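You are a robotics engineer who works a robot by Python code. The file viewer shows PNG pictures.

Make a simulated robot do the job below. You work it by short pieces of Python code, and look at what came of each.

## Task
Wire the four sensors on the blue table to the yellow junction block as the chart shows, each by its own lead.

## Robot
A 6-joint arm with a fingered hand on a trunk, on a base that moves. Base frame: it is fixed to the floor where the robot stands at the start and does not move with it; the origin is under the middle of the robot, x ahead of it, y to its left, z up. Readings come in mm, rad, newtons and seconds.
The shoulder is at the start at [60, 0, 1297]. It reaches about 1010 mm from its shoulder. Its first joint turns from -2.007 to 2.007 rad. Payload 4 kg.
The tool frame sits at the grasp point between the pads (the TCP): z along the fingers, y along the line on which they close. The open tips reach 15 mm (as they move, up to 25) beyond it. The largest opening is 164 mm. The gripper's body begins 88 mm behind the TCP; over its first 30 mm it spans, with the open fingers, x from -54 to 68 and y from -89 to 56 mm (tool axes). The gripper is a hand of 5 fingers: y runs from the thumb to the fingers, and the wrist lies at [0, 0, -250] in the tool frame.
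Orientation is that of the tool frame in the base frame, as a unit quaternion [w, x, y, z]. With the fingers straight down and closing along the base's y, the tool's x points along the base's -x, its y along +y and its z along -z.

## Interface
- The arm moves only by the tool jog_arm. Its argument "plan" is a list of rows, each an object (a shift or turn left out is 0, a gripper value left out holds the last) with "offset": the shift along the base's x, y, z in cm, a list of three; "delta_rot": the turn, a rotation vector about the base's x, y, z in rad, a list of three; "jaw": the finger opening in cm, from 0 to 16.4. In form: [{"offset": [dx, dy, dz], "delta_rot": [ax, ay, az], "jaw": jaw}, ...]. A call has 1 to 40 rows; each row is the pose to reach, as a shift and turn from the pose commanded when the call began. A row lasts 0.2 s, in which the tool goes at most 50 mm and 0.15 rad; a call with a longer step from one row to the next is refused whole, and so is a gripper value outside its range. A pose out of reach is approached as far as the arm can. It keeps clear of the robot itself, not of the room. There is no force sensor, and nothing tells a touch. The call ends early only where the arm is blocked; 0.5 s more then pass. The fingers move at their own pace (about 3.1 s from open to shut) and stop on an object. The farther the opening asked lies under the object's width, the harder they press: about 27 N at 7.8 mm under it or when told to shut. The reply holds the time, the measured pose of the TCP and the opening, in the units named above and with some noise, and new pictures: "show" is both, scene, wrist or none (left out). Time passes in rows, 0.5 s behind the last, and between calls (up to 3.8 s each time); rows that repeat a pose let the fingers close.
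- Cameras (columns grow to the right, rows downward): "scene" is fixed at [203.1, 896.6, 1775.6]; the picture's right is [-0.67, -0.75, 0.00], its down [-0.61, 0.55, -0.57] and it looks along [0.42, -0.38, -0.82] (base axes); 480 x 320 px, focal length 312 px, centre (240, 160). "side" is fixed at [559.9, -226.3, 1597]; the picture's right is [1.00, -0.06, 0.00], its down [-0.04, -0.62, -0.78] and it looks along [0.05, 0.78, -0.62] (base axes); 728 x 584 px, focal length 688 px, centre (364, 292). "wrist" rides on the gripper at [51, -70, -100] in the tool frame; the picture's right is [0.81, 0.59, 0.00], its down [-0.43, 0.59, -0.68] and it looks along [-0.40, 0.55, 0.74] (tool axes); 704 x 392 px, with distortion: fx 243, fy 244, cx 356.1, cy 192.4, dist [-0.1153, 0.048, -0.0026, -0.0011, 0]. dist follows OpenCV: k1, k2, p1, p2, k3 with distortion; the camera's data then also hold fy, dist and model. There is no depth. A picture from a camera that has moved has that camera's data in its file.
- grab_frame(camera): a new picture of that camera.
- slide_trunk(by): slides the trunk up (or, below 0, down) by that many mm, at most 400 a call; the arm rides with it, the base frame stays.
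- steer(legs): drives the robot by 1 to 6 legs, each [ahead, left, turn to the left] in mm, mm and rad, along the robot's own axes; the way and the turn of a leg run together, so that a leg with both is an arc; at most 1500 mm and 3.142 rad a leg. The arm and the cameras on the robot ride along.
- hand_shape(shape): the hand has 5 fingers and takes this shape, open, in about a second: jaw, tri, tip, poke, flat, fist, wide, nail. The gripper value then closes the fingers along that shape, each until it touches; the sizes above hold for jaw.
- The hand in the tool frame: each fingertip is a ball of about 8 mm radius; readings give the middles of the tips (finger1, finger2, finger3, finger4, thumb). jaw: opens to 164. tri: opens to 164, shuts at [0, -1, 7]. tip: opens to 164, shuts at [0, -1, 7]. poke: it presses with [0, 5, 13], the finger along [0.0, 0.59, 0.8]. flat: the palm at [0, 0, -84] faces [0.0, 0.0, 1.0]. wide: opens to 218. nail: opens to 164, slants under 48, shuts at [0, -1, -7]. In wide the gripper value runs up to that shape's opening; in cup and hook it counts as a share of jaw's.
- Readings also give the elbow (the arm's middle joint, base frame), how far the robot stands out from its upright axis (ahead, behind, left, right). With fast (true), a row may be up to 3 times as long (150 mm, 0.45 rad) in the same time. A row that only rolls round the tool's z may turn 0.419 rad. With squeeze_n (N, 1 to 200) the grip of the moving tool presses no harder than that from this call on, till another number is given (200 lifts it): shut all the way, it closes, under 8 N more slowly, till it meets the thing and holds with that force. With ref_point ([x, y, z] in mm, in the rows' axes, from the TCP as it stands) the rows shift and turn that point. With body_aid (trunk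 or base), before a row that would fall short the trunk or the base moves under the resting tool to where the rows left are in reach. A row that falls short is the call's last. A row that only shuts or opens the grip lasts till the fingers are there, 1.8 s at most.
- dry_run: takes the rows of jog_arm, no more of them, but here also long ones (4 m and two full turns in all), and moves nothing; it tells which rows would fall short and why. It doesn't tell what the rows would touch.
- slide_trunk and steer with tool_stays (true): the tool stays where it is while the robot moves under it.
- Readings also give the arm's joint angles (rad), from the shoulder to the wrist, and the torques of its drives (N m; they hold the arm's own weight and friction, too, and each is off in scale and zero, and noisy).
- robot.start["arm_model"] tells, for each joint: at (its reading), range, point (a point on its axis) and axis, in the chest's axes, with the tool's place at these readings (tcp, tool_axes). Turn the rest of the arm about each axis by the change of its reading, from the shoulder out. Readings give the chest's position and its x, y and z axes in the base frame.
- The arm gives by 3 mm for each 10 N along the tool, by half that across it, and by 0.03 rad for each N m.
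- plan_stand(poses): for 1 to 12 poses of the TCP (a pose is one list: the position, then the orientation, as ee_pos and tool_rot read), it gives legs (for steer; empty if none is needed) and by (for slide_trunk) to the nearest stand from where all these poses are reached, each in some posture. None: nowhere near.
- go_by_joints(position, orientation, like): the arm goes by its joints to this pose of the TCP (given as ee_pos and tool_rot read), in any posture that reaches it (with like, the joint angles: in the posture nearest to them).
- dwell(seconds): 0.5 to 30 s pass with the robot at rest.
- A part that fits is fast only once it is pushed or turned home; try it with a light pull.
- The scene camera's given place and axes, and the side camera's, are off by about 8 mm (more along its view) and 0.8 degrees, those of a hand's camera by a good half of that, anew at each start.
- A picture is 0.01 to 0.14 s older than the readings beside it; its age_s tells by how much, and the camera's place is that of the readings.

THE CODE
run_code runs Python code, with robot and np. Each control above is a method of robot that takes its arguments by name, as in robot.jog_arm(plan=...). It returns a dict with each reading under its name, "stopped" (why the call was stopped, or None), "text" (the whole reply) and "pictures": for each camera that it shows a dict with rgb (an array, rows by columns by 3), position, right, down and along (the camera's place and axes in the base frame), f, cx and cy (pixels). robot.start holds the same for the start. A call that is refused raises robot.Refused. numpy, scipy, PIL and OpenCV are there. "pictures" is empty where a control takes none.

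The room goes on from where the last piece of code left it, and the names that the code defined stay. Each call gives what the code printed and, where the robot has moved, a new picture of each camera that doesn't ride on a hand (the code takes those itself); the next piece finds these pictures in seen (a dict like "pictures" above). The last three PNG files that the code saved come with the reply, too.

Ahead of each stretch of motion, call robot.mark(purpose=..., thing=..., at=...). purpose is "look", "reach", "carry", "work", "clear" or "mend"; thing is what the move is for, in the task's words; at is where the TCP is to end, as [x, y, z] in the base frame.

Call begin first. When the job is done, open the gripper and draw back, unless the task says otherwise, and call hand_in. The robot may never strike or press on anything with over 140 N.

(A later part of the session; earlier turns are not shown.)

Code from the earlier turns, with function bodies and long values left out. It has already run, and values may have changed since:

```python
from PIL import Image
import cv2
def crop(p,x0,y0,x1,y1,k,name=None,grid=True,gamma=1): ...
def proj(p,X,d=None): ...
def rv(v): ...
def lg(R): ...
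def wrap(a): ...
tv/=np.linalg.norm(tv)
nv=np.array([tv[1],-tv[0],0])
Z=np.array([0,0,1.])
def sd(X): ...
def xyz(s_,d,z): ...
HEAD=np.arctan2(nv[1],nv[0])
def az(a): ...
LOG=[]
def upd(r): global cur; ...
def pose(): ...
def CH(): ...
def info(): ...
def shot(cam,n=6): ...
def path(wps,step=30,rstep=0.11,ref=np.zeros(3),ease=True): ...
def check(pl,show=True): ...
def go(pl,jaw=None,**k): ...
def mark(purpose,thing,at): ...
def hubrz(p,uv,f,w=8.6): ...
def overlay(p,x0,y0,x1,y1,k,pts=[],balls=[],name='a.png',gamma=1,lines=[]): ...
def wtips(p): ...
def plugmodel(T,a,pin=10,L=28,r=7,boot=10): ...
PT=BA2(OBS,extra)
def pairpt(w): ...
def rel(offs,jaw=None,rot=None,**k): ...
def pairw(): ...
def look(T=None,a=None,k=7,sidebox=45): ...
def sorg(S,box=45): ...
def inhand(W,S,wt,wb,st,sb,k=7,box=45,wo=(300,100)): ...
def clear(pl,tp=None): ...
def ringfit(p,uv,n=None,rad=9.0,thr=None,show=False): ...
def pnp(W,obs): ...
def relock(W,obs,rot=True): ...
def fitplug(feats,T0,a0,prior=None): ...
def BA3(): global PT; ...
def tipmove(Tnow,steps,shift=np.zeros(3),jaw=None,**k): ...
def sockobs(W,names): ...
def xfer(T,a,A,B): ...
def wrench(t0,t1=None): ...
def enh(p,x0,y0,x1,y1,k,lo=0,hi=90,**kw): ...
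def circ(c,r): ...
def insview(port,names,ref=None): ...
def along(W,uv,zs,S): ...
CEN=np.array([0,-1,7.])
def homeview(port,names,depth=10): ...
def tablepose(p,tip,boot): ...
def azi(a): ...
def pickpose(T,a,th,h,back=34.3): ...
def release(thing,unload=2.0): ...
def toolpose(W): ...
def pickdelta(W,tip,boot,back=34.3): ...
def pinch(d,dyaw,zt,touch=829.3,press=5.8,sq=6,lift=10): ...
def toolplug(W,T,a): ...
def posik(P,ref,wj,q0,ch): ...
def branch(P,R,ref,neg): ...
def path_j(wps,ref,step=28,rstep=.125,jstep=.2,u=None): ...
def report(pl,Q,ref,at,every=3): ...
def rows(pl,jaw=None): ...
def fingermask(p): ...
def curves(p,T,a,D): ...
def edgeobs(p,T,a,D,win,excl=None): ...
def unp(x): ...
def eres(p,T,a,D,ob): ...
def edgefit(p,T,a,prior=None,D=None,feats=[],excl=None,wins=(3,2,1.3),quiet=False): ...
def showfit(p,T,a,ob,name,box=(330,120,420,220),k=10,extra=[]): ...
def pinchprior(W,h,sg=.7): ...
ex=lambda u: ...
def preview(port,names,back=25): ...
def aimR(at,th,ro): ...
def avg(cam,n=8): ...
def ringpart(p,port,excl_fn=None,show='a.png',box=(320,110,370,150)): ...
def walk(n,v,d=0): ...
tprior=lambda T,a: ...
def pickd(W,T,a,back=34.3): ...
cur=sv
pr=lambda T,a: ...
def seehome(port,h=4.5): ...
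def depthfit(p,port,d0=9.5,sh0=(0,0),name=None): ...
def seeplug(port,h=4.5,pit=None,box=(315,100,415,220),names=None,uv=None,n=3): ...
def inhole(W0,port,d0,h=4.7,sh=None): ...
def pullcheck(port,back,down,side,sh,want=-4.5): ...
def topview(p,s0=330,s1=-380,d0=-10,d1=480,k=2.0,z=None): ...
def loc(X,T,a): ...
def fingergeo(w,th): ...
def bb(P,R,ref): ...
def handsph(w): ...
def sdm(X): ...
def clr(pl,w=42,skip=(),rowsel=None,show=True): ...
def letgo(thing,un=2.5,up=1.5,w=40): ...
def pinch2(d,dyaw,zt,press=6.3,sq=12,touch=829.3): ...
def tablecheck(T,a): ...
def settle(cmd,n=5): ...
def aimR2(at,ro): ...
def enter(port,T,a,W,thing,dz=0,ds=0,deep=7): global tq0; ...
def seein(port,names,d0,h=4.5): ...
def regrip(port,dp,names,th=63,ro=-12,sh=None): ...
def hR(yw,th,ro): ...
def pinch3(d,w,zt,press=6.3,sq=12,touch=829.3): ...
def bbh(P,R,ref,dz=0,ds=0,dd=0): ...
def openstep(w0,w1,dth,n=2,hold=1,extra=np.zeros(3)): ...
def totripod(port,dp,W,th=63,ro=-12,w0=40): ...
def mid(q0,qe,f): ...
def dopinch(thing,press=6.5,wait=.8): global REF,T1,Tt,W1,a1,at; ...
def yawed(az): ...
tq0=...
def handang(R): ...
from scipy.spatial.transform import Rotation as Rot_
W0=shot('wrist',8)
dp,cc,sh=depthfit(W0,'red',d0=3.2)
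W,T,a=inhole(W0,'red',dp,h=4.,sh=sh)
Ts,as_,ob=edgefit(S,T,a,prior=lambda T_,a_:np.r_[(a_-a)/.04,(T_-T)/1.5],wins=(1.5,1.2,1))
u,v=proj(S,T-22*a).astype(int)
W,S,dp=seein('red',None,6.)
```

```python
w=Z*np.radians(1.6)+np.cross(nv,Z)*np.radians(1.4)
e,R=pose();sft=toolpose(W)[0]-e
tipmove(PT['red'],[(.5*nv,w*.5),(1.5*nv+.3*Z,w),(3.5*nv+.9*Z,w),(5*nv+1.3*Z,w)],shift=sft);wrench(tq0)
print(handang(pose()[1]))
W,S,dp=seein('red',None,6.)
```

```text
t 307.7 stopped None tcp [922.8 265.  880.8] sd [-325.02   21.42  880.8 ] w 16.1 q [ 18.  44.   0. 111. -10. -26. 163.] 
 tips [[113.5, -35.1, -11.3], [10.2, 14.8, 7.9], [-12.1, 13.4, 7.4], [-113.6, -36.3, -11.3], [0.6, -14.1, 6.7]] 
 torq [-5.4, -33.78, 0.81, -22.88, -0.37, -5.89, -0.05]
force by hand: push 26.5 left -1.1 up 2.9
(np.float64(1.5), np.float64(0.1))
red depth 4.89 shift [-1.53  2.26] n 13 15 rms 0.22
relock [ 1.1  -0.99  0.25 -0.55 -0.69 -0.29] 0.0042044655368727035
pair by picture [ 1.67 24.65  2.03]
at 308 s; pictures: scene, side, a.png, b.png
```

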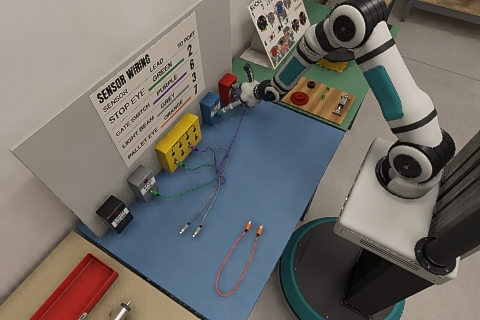

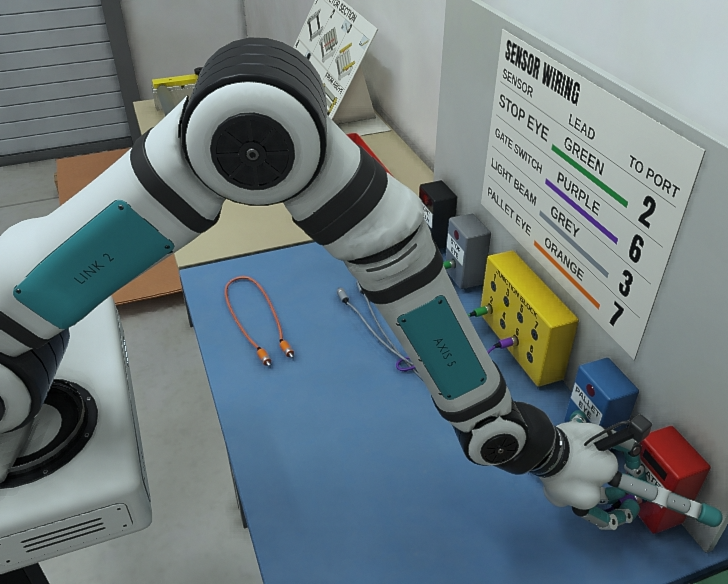

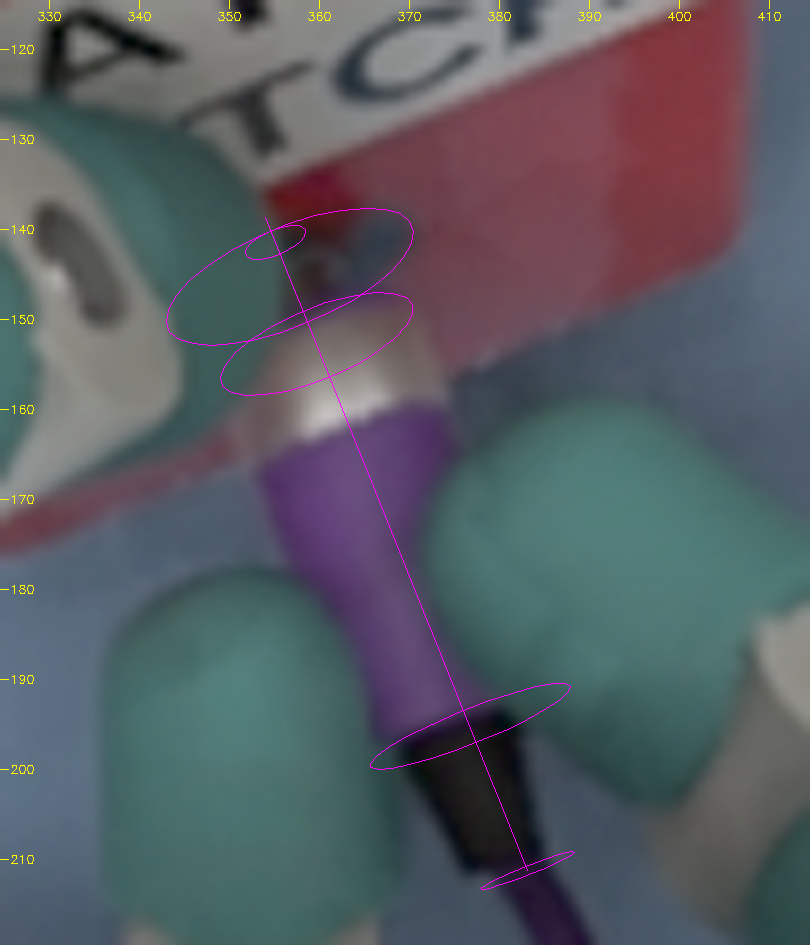

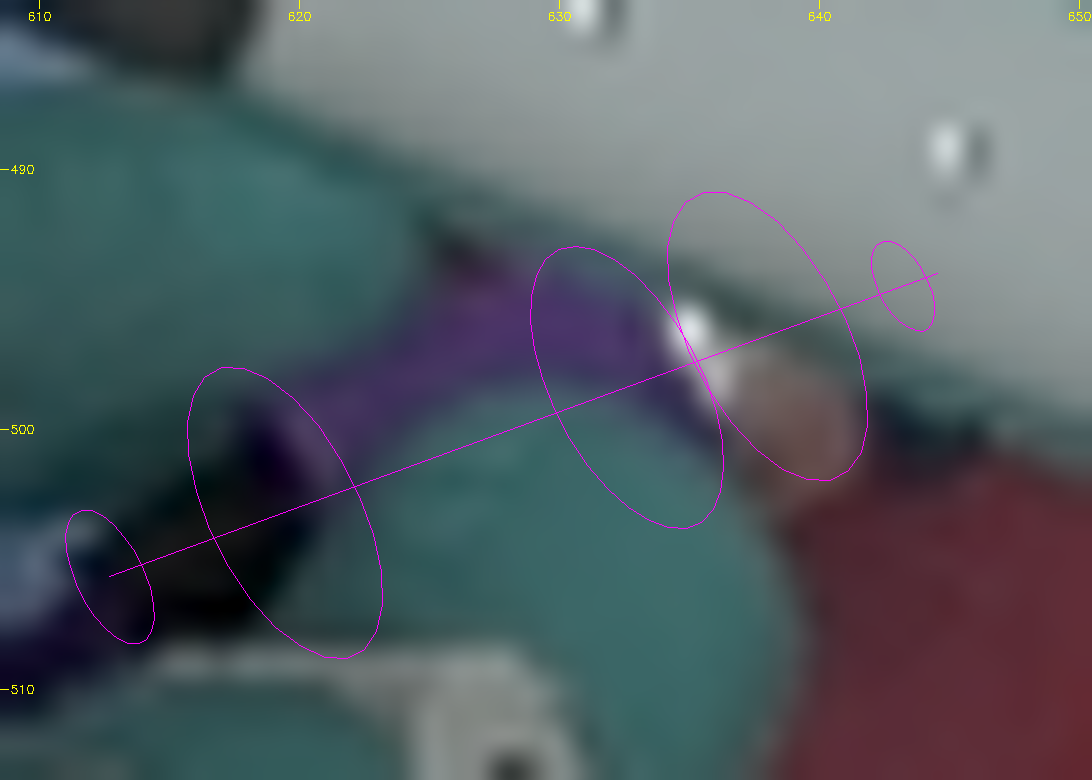

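```python
p0,R0=pose();C=p0+R0@[0,14.5,8.2];ax=np.cross(nv,Z)
u=-13.5*nv-3.3*Z
st=[(u*.5,0),(u,0),(u+.3*Z,4),(u+.6*Z,8.5),(u+.8*Z,12.5)]
pl=[(C+x-rv(ax*np.radians(an))@R0@[0,14.5,8.2],rv(ax*np.radians(an))@R0) for x,an in st]
m,Q=check(pl);clr(pl[-1:],16)
if m>np.radians(2):
    go(pl);print(handang(pose()[1]))
    tq0=np.array(cur['joint torques'])
    W,S,dp=seein('red',None,4.5)
```

```text
rows 5 margin deg 8.4 err 0.0 max dq 0.12 min|j6| 27.0 end q [ 20.  48.   0. 116. -10. -48. 164.] wrist min d,z 220.0 987.0
clear: {'table': (20.3, 0, 'f3'), 'blue': (19.2, 0, 'f4'), 'red': (18.5, 0, 'th')}
t 309.2 stopped None tcp [921.  255.6 884. ] sd [-333.49   25.89  884.  ] w 8.1 q [ 20.  48.   0. 114. -11. -49. 163.] 
 tips [[113.5, -35.1, -11.3], [-9.0, 15.0, 0.5], [9.7, -2.6, -8.2], [-113.6, -36.3, -11.3], [-0.7, -21.8, 8.4]] 
 torq [-11.22, -21.79, 0.65, -6.02, -3.02, -1.05, 0.17]
 miss [14.41 -4.46  5.43] [-0.54 -1.86  0.06]
(np.float64(1.9), np.float64(14.1))
red depth 4.83 shift [-3.46  0.05] n 20 1 rms 0.24
relock [ 0.03 -1.97 -0.54 -1.17  0.16 -0.64] 0.007523031610674025
pair by picture [-3.72 33.36 17.76]
at 310 s; pictures: scene, side, a.png, b.png
```

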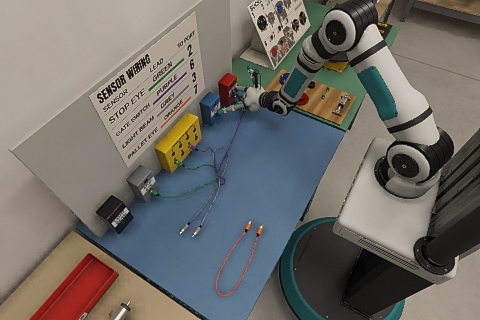

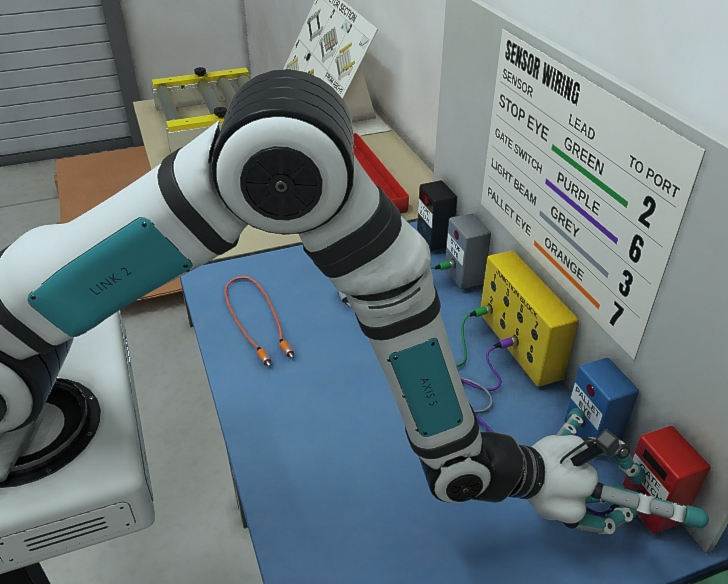

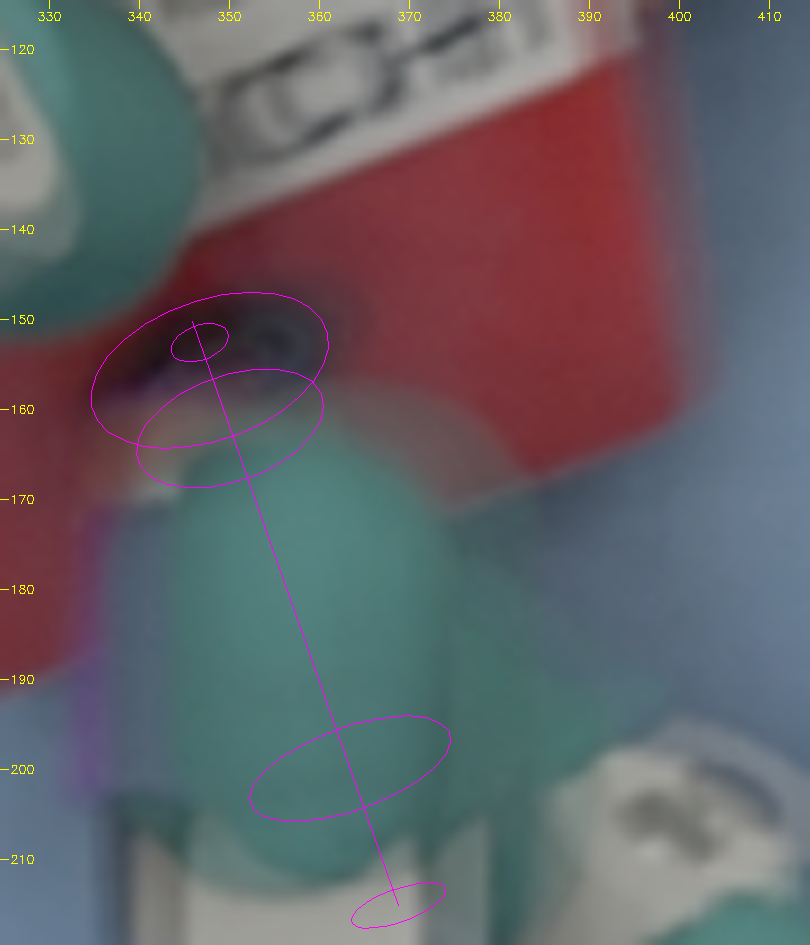

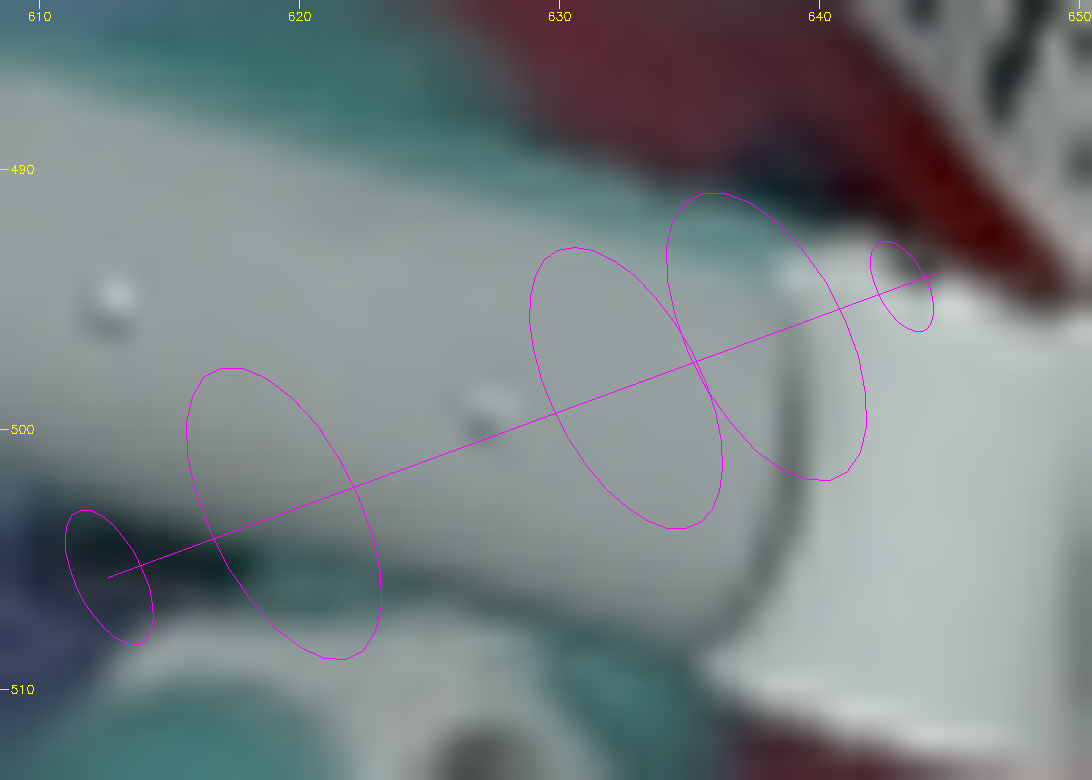

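```python
W0=shot('wrist',1);W1_=shot('wrist',1);S=shot('side',2);info()
overlay(W1_,300,110,430,250,8,balls=[(t,8) for t in wtips(W1_)],lines=[circ(PT['red'],9)],name='a.png',gamma=.6)
Image.fromarray(crop(S,570,460,670,550,11,gamma=.7)).save('b.png')
Sc=avg('scene',3)
Image.fromarray(cv2.resize(np.asarray(Sc['rgb'])[65:150,195:290].astype(np.uint8),None,fx=11,fy=11,interpolation=cv2.INTER_CUBIC)).save('c.png')
r=robot.grab_frame(camera='wrist');print({k:r[k] for k in('time_s','fingertips','width','joint torques','ee_pos') if k in r})
```

```text
t 309.2 stopped None tcp [921.  255.6 884. ] sd [-333.49   25.89  884.  ] w 8.1 q [ 20.  48.   0. 114. -11. -49. 163.] 
 tips [[113.5, -35.1, -11.3], [-9.0, 15.0, 0.5], [9.7, -2.6, -8.2], [-113.6, -36.3, -11.3], [-0.7, -21.8, 8.4]] 
 torq [-11.22, -21.79, 0.65, -6.02, -3.02, -1.05, 0.17]
{}
at 311 s; pictures: a.png, b.png, c.png
```

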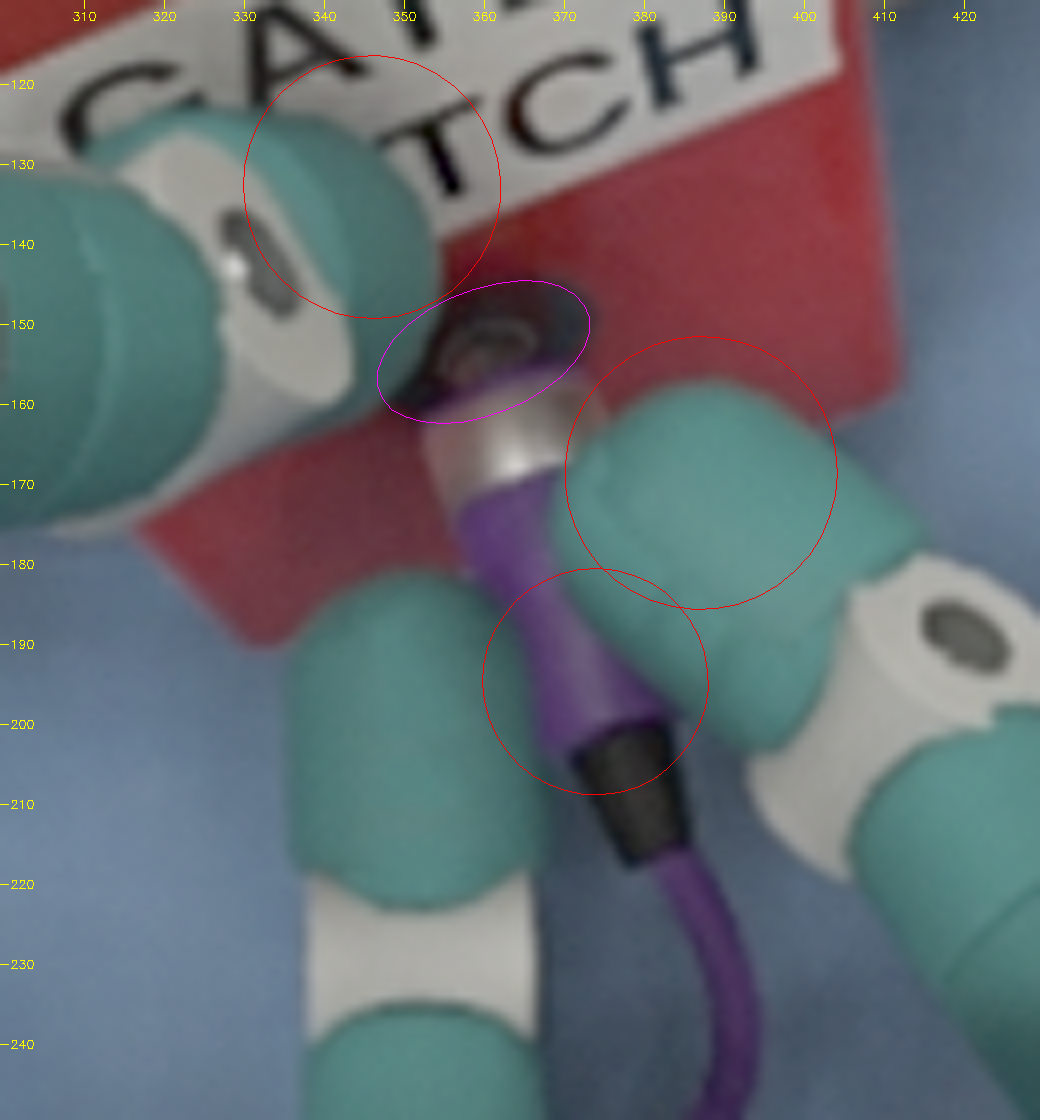

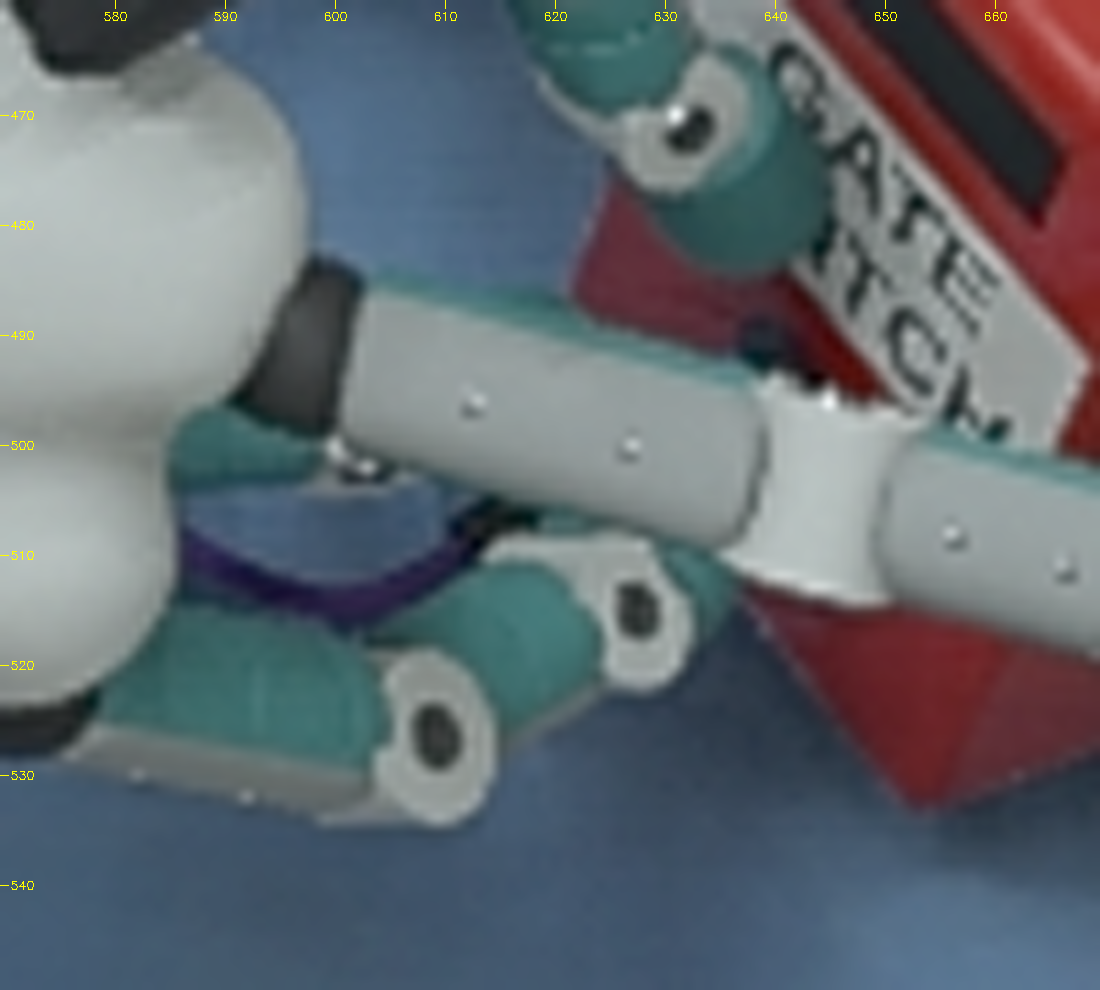

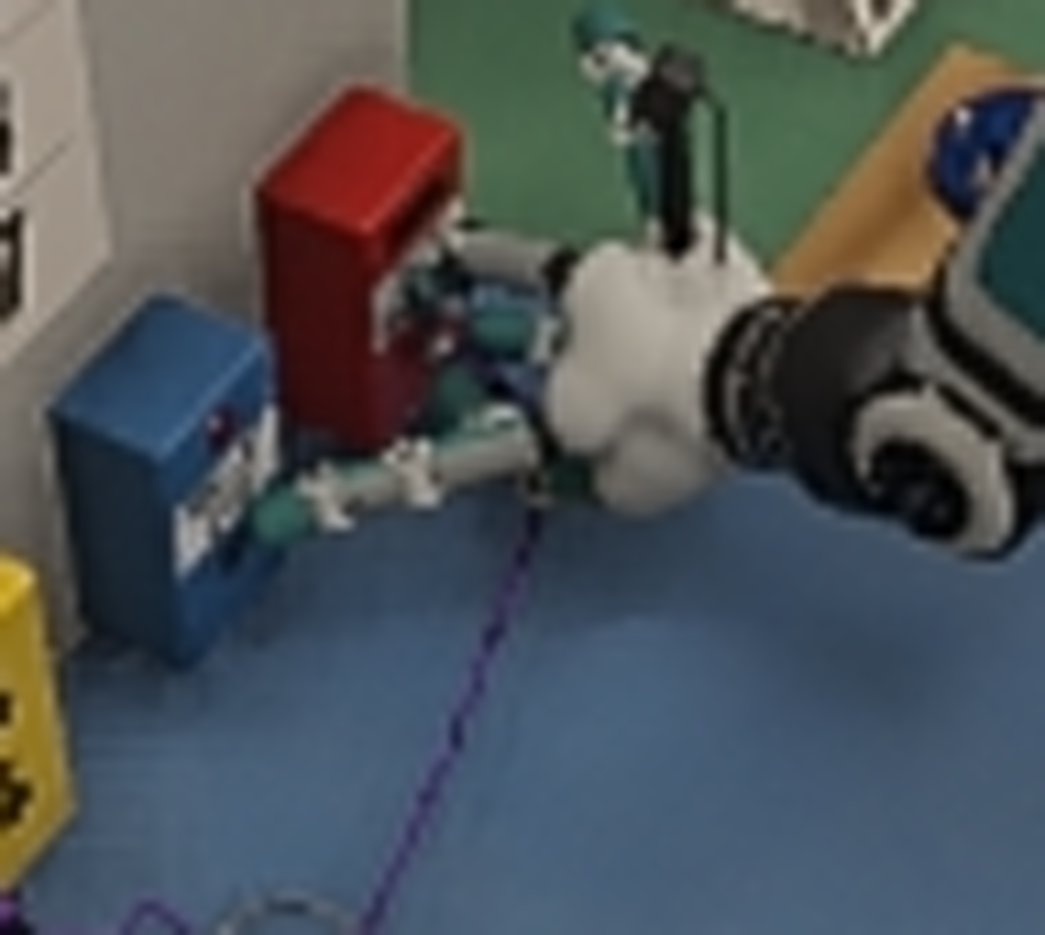

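```python
upd(robot.dwell(seconds=0.5));info()
W,S,dp=seein('red',None,4.5)
e,R=toolpose(W);print([ (sd(e+R@x)-sd(PT['red'])).round(1) for x in W['tips']],handang(R))
```

```text
t 311.0 stopped None tcp [917.9 264.9 881.9] sd [-323.69   26.14  881.9 ] w 16.5 q [ 20.  48.   0. 114. -11. -49. 164.] 
 tips [[113.5, -35.1, -11.3], [10.3, 13.0, 5.6], [-12.1, 14.5, 8.2], [-113.6, -36.3, -11.3], [-0.5, -15.5, 6.6]] 
 torq [0.94, -23.37, 0.9, -6.17, 0.54, -0.94, -0.07]
red depth 2.32 shift [-0.46 -1.54] n 13 13 rms 0.17
relock [-0.76 -0.14 -0.51 -0.14  0.58  0.05] 0.003144885217039928
pair by picture [ 2.08 25.03  4.64]
[array([-91.1,  24.6,  89. ]), array([-8.2, 26.3,  9.2]), array([12.3, 23.7,  0. ]), array([125.2,  14.3,  20.7]), array([ 9.2, 12.4, 30. ])] (np.float64(2.0), np.float64(14.0))
at 311 s; pictures: scene, side, a.png, b.png
```

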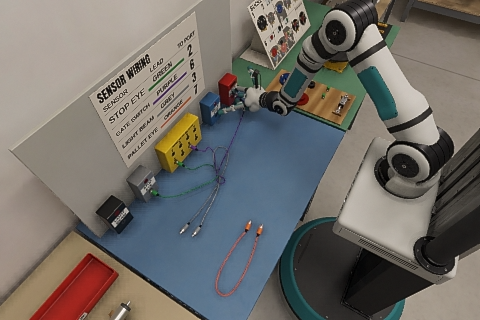

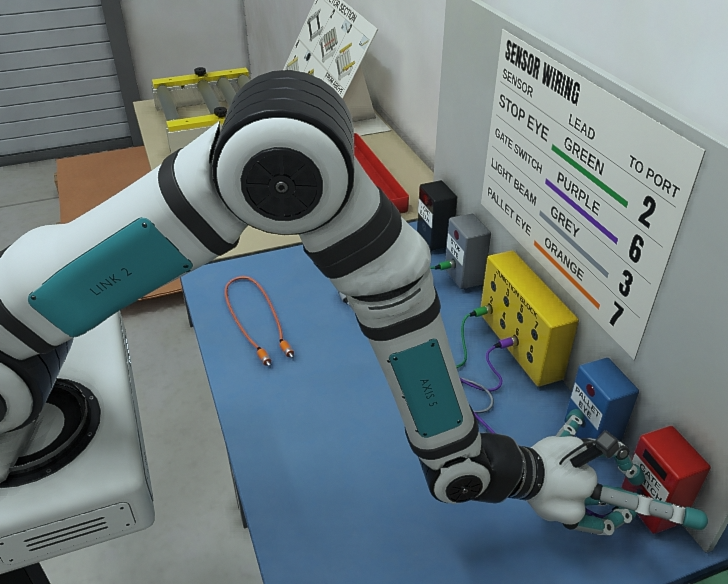

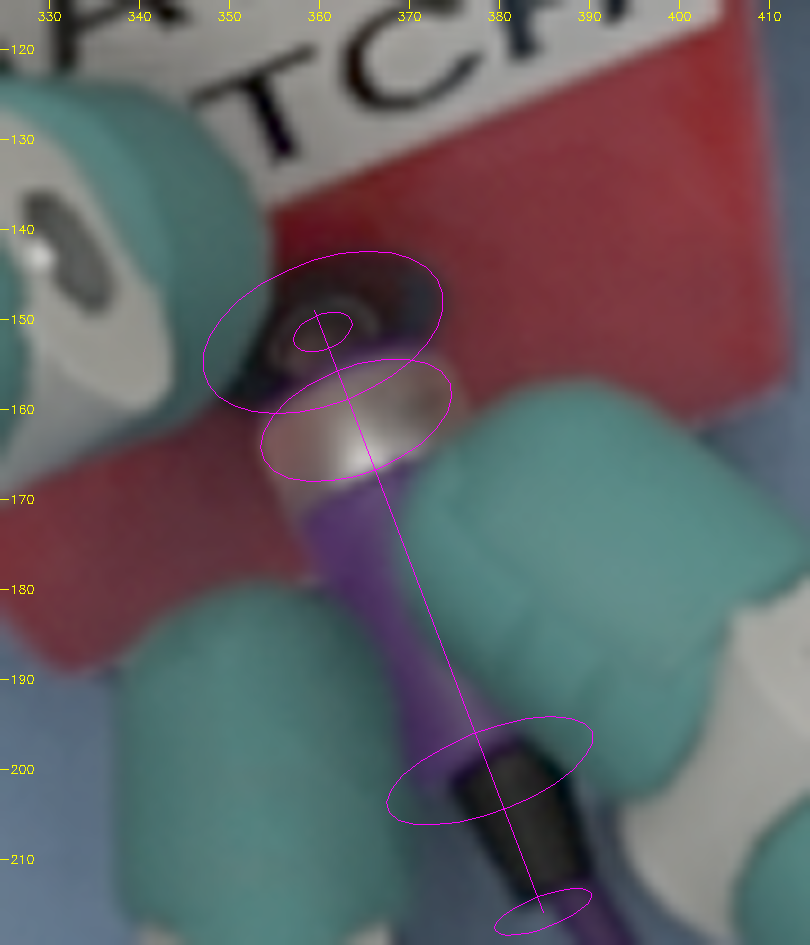

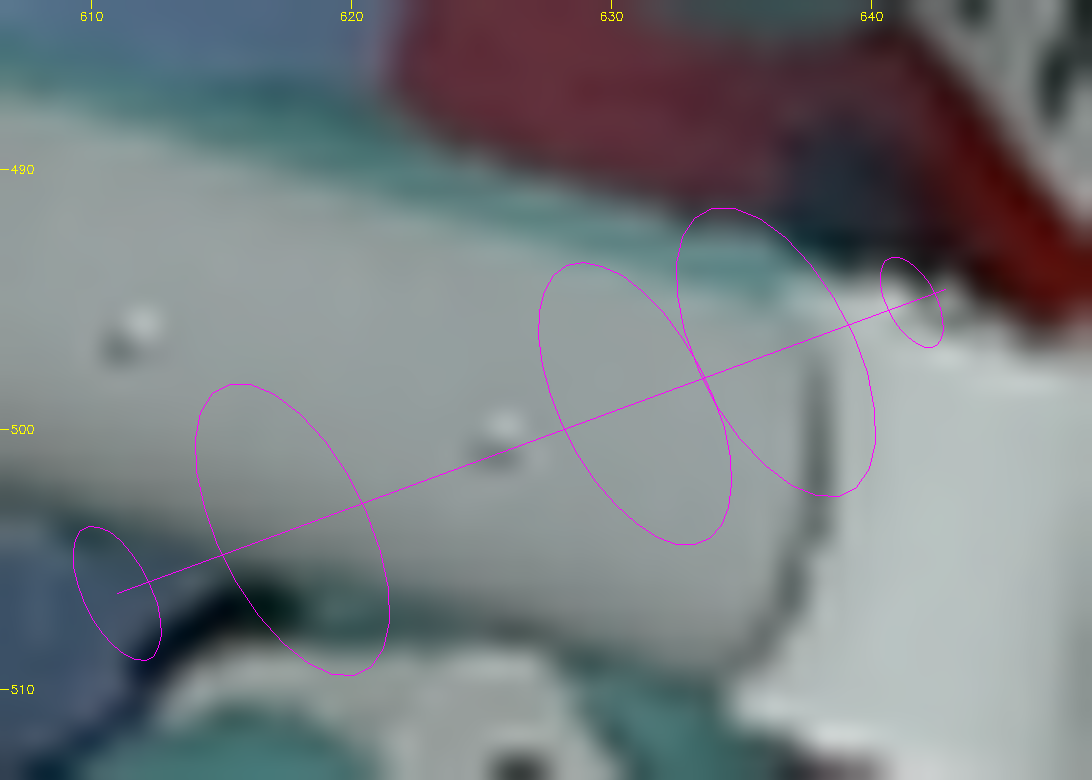

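```python
mark('mend','purple lead plug in the GATE SWITCH',pose()[0])
pl,jw=openstep(16,39,6.5,n=4,hold=1,extra=1.*nv-1.*Z-.3*tv)
m,Q=check(pl);clr(pl,jw)
def waitfree(n=7):
    for i in range(n):
        t=np.array(cur['fingertips']);hg=(t[1,0]-t[2,0])/2;print(cur['time_s'],round(hg,1),t[1],t[2],t[4],cur['width'])
        if hg>14.6: return True
        upd(robot.dwell(seconds=0.7))
    return False
if m>np.radians(2):
    go(pl,jw,squeeze_n=1)
    ok=waitfree()
    W,S,dp=seein('red',None,3.5)
    e,R=toolpose(W);print([ (sd(e+R@x)-sd(PT['red'])).round(1) for x in W['tips']],handang(R))
```

```text
rows 5 margin deg 7.3 err 0.0 max dq 0.04 min|j6| 51.0 end q [ 21.  51.   0. 114. -13. -58. 165.] wrist min d,z 252.0 966.0
clear: {'table': (18.1, 3, 'f3'), 'blue': (8.0, 0, 'f4'), 'red': (1.5, 3, 'th')}
t 312.5 stopped None tcp [921.7 264.7 889.5] sd [-324.99   22.56  889.5 ] w 43.0 q [ 21.  50.   0. 114. -14. -57. 165.] 
 tips [[113.5, -35.1, -11.3], [16.0, 21.5, 7.2], [-16.5, 24.8, 5.6], [-113.6, -36.3, -11.3], [0.0, -27.5, 5.2]] 
 torq [-1.31, -24.73, 0.97, -7.51, -0.13, -1.81, -0.11]
 miss [ 2.07 -3.12  0.35] [-0.18  0.42 -0.04]
312.5 16.2 [16.  21.5  7.2] [-16.5  24.8   5.6] [  0.  -27.5   5.2] 43.0
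red depth 2.4 shift [ 0.05 -0.9 ] n 21 15 rms 0.19
relock [-0.44  0.09 -0.28  0.01  0.34  0.1 ] 0.001980975380035943
pair by picture [-0.79 26.06  3.41]
[array([-90.5,  27.6,  96.1]), array([-15.9,  25.5,   9.6]), array([14.3, 26.7, -2.8]), array([125.8,  17.1,  27.8]), array([12.9,  9.7, 49.4])] (np.float64(4.0), np.float64(19.9))
at 313 s; pictures: scene, side, a.png, b.png
```

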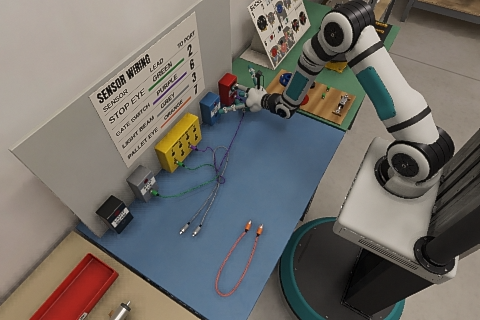

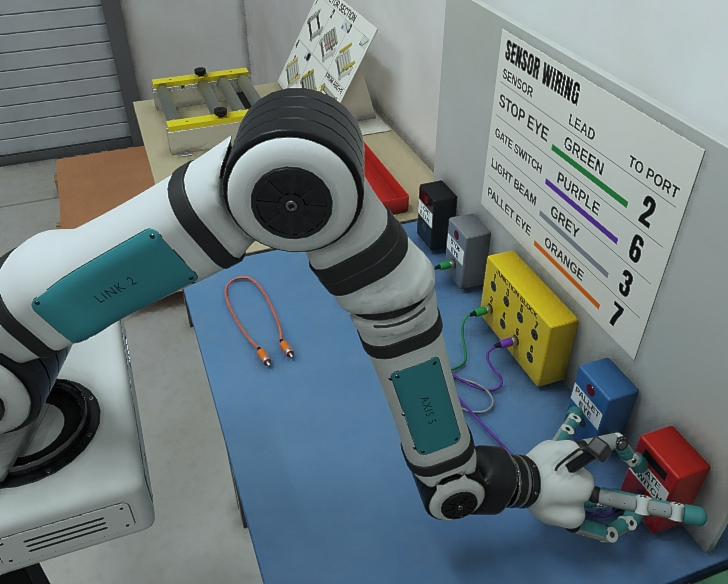

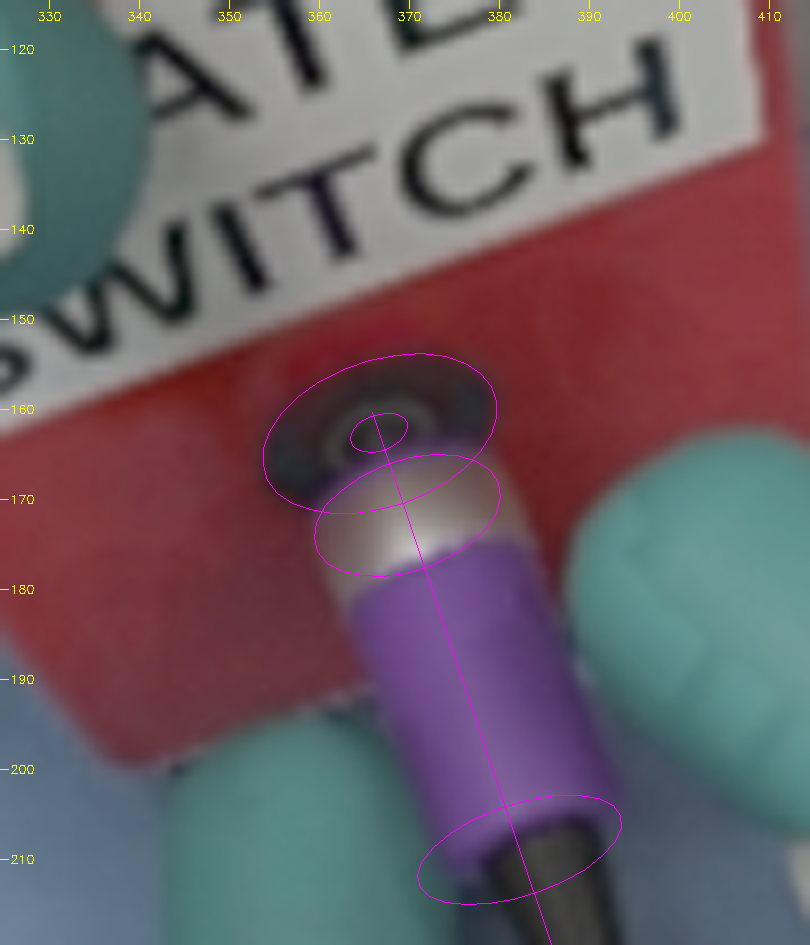

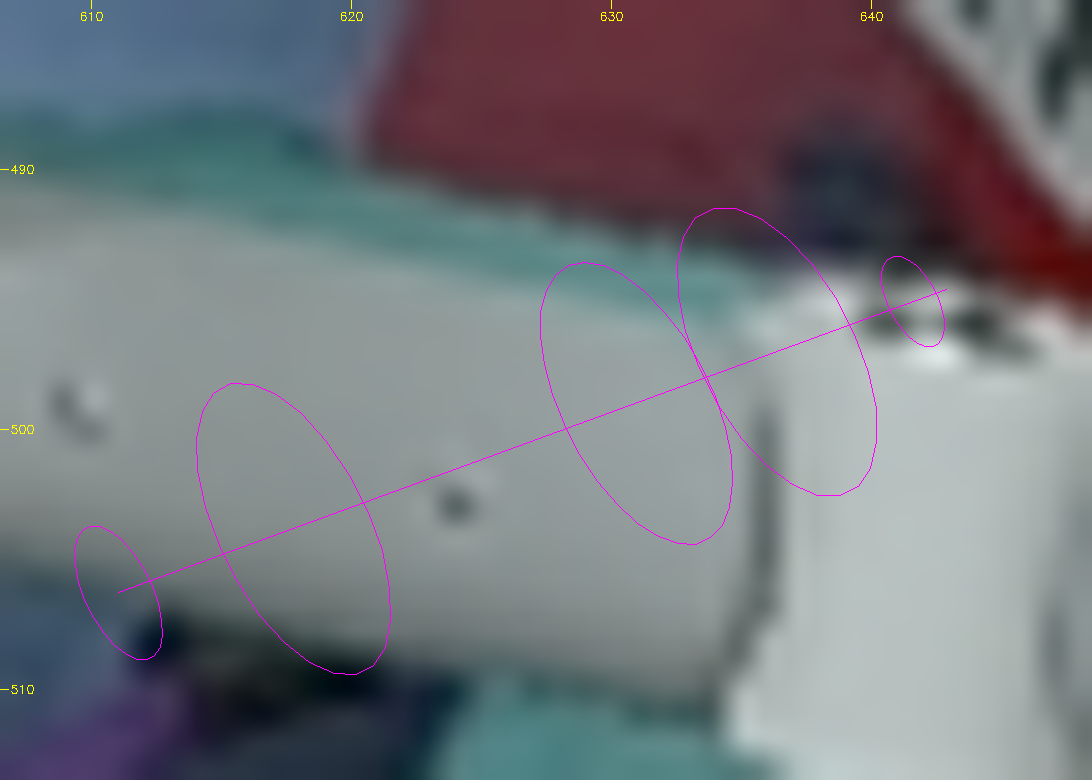

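```python
p0,R0=pose();C0=p0+R0@CEN;e,R=toolpose(W);off=e-p0
Rt=hR(0,62,-16.5);w=lg(Rt@R0.T);Pt=PT['red']-26.5*nv-1.*Z-off
pr=p0+R0@pairpt(42)
Pp1=PT['red']-29*nv+1.6*tv+2*Z-off
prt=Pt+Rt@(pairpt(42)-CEN)
pl=[]
for f,g in((0,.1),(.3,.4),(.65,.75),(.9,1),(1,1)):
    Rr=rv(w*g)@R0;pl.append((Pp1+(prt-Pp1)*f-Rr@pairpt(42),Rr))
m,Q=check(pl);clr(pl,42)
print([(sd(p+R_@pairpt(42)+off)-sd(PT['red'])).round(1).tolist() for p,R_ in pl],sd(pl[-1][0]+Rt@[-89,-29,5]))
if m>np.radians(2):
    mark('mend','purple lead plug in the GATE SWITCH',pl[-1][0])
    go(pl,[42.5,42.5,42.5,42.5,38])
    W,S,dp=seein('red',None,3.)
    e,R=toolpose(W);print('CEN',sd(e+R@CEN)-sd(PT['red']))
```

```text
rows 5 margin deg 5.5 err 0.0 max dq 0.06 min|j6| 47.0 end q [ 22.  50.   0. 113. -16. -47. 166.] wrist min d,z 251.0 971.0
clear: {'table': (1.3, 4, 'f3'), 'blue': (10.9, 0, 'f4'), 'red': (2.0, 0, 'th')}
[[1.6, 29.0, 2.0], [-0.7, 31.8, -5.0], [-3.4, 35.1, -13.3], [-5.3, 37.5, -19.1], [-6.1, 38.4, -21.5]] [-238.57   13.6   861.52]
t 314.1 stopped None tcp [915.9 260.9 865.7] sd [-326.93   29.22  865.7 ] w 41.7 q [ 22.  50.   0. 114. -16. -47. 167.] 
 tips [[111.1, -36.1, -8.9], [16.1, 22.5, 6.0], [-16.1, 21.5, 5.4], [-111.9, -36.4, -10.3], [0.3, -28.9, 6.3]] 
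 torq [-1.11, -23.04, 0.73, -4.81, 0.1, -0.76, -0.12]
 miss [1.27 4.13 1.2 ] [-0.01 -0.45  0.01]
red depth 1.47 shift [-1.1 -0.3] n 13 15 rms 0.18
relock [-0.11 -0.54 -0.26 -0.3   0.14 -0.15] 0.0019414318232975347
pair by picture [ -4.32  35.53 -18.95]
CEN [ 1.29 23.71  0.02]
at 314 s; pictures: scene, side, a.png, b.png
```

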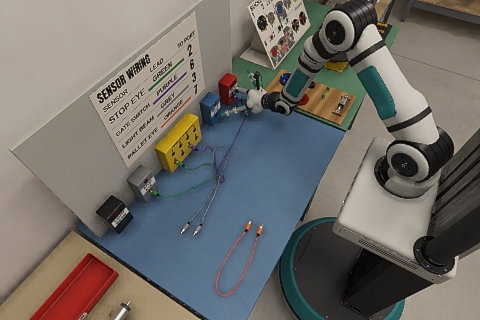

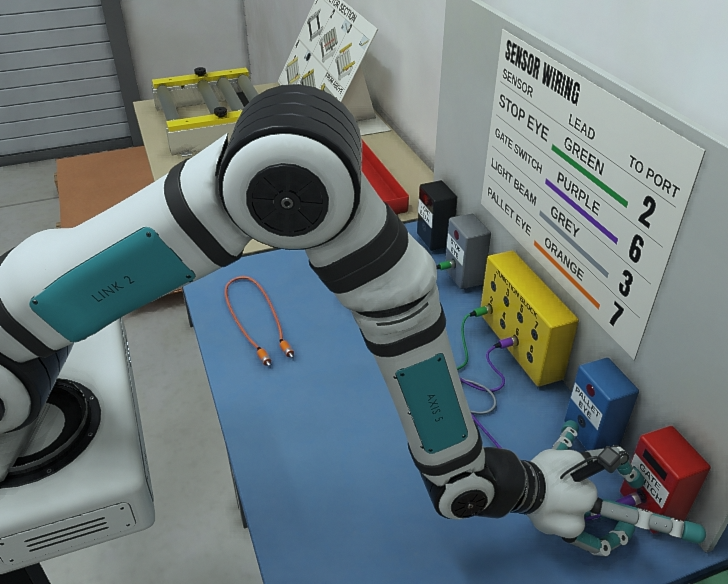

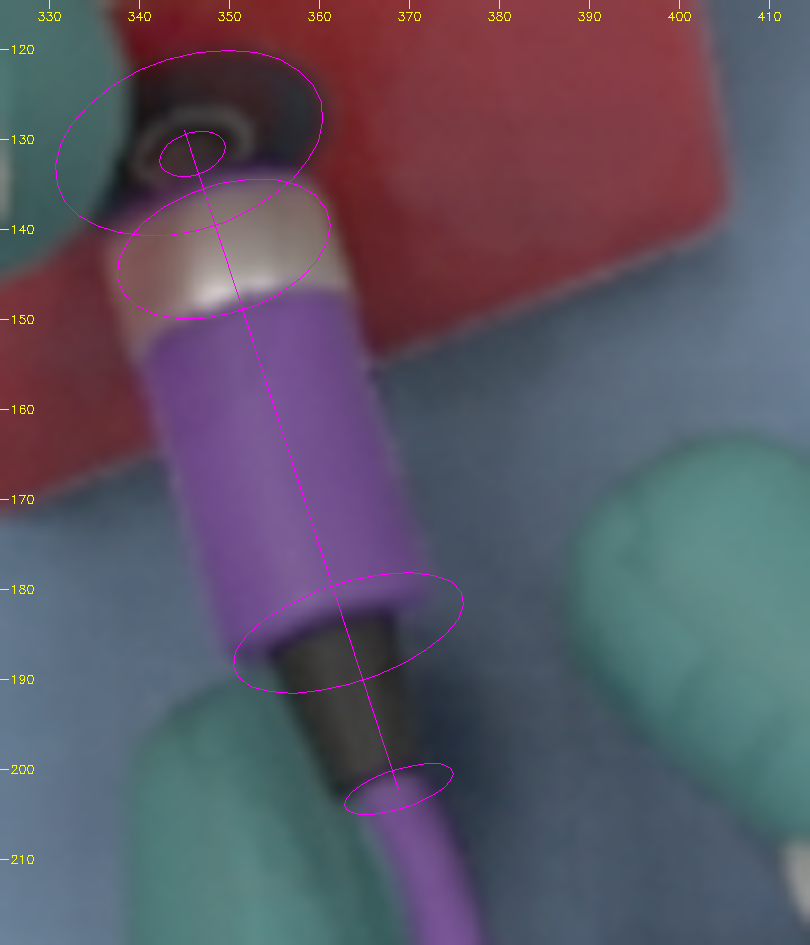

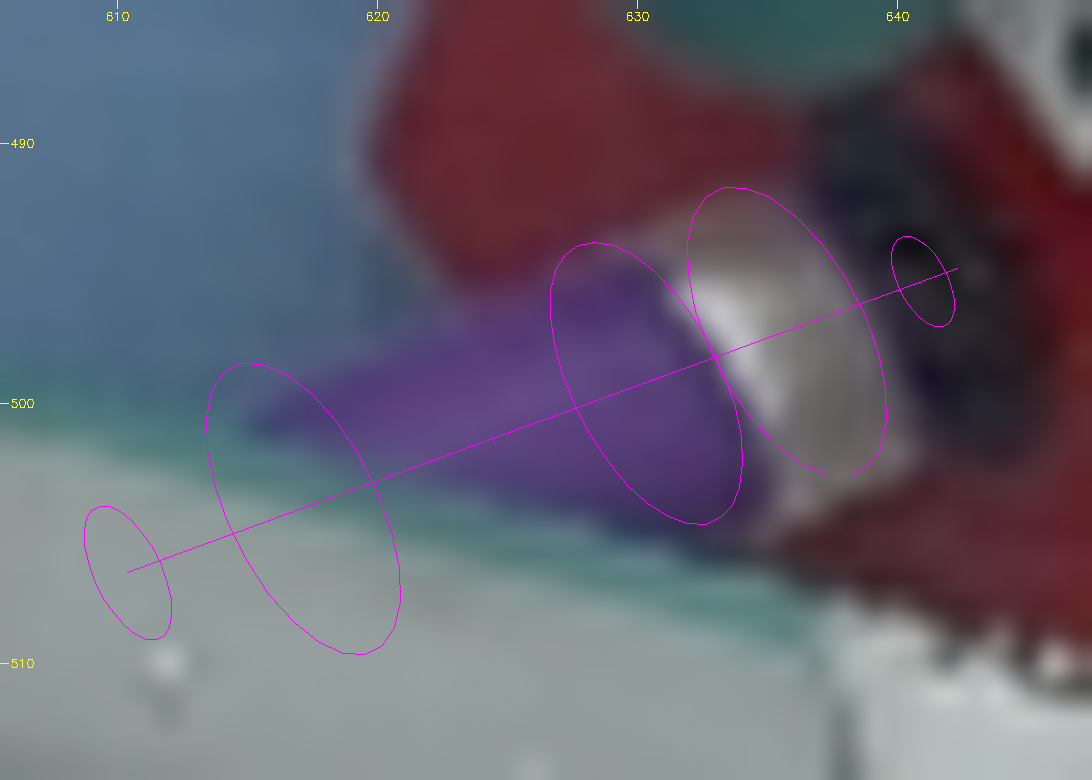

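```python
v=-2.2*nv-.9*tv-1.2*Z
mark('mend','purple lead plug in the GATE SWITCH',pose()[0]+v)
rel([v*.7,v,v,v],jaw=[33,26,18,0],squeeze_n=20)
upd(robot.dwell(seconds=0.6));info();tq0=np.array(cur['joint torques'])
W,S,dp=seein('red',None,2.5)
e,R=toolpose(W);print([ (sd(e+R@x)-sd(PT['red'])).round(1) for x in W['tips']],handang(R))
```

```text
t 316.6 stopped None tcp [911.9 258.  865.2] sd [-328.54   33.89  865.2 ] w 16.6 q [ 22.  50.   0. 114. -16. -48. 167.] 
 tips [[111.1, -36.1, -8.9], [9.1, 12.5, 7.8], [-11.6, 15.3, 7.0], [-108.2, -34.0, -6.7], [0.7, -15.2, 7.2]] 
 torq [-0.55, -23.61, 0.72, -5.77, -0.03, -1.08, -0.1]
t 317.2 stopped None tcp [912.3 258.  865.3] sd [-328.66   33.51  865.3 ] w 15.0 q [ 22.  50.   0. 114. -16. -48. 167.] 
 tips [[105.9, -33.7, -4.0], [9.3, 13.9, 5.9], [-10.7, 12.4, 6.1], [-103.8, -33.1, -1.9], [0.3, -13.0, 6.0]] 
 torq [-0.72, -22.34, 0.85, -5.14, 0.0, -0.99, -0.09]
red depth 3.6 shift [-1.42 -0.11] n 18 3 rms 0.16
relock [-0.01 -0.72 -0.27 -0.39  0.1  -0.23] 0.0025414914766201946
pair by picture [ -2.87  34.43 -12.7 ]
[array([-92. ,  21.9,  61.8]), array([-12.6,  34.9, -10.5]), array([  6.9,  34. , -14.9]), array([108.6,  19.8,   0.9]), array([ 2.7, 22.3,  9.8])] (np.float64(3.5), np.float64(12.2))
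at 317 s; pictures: scene, side, a.png, b.png
```

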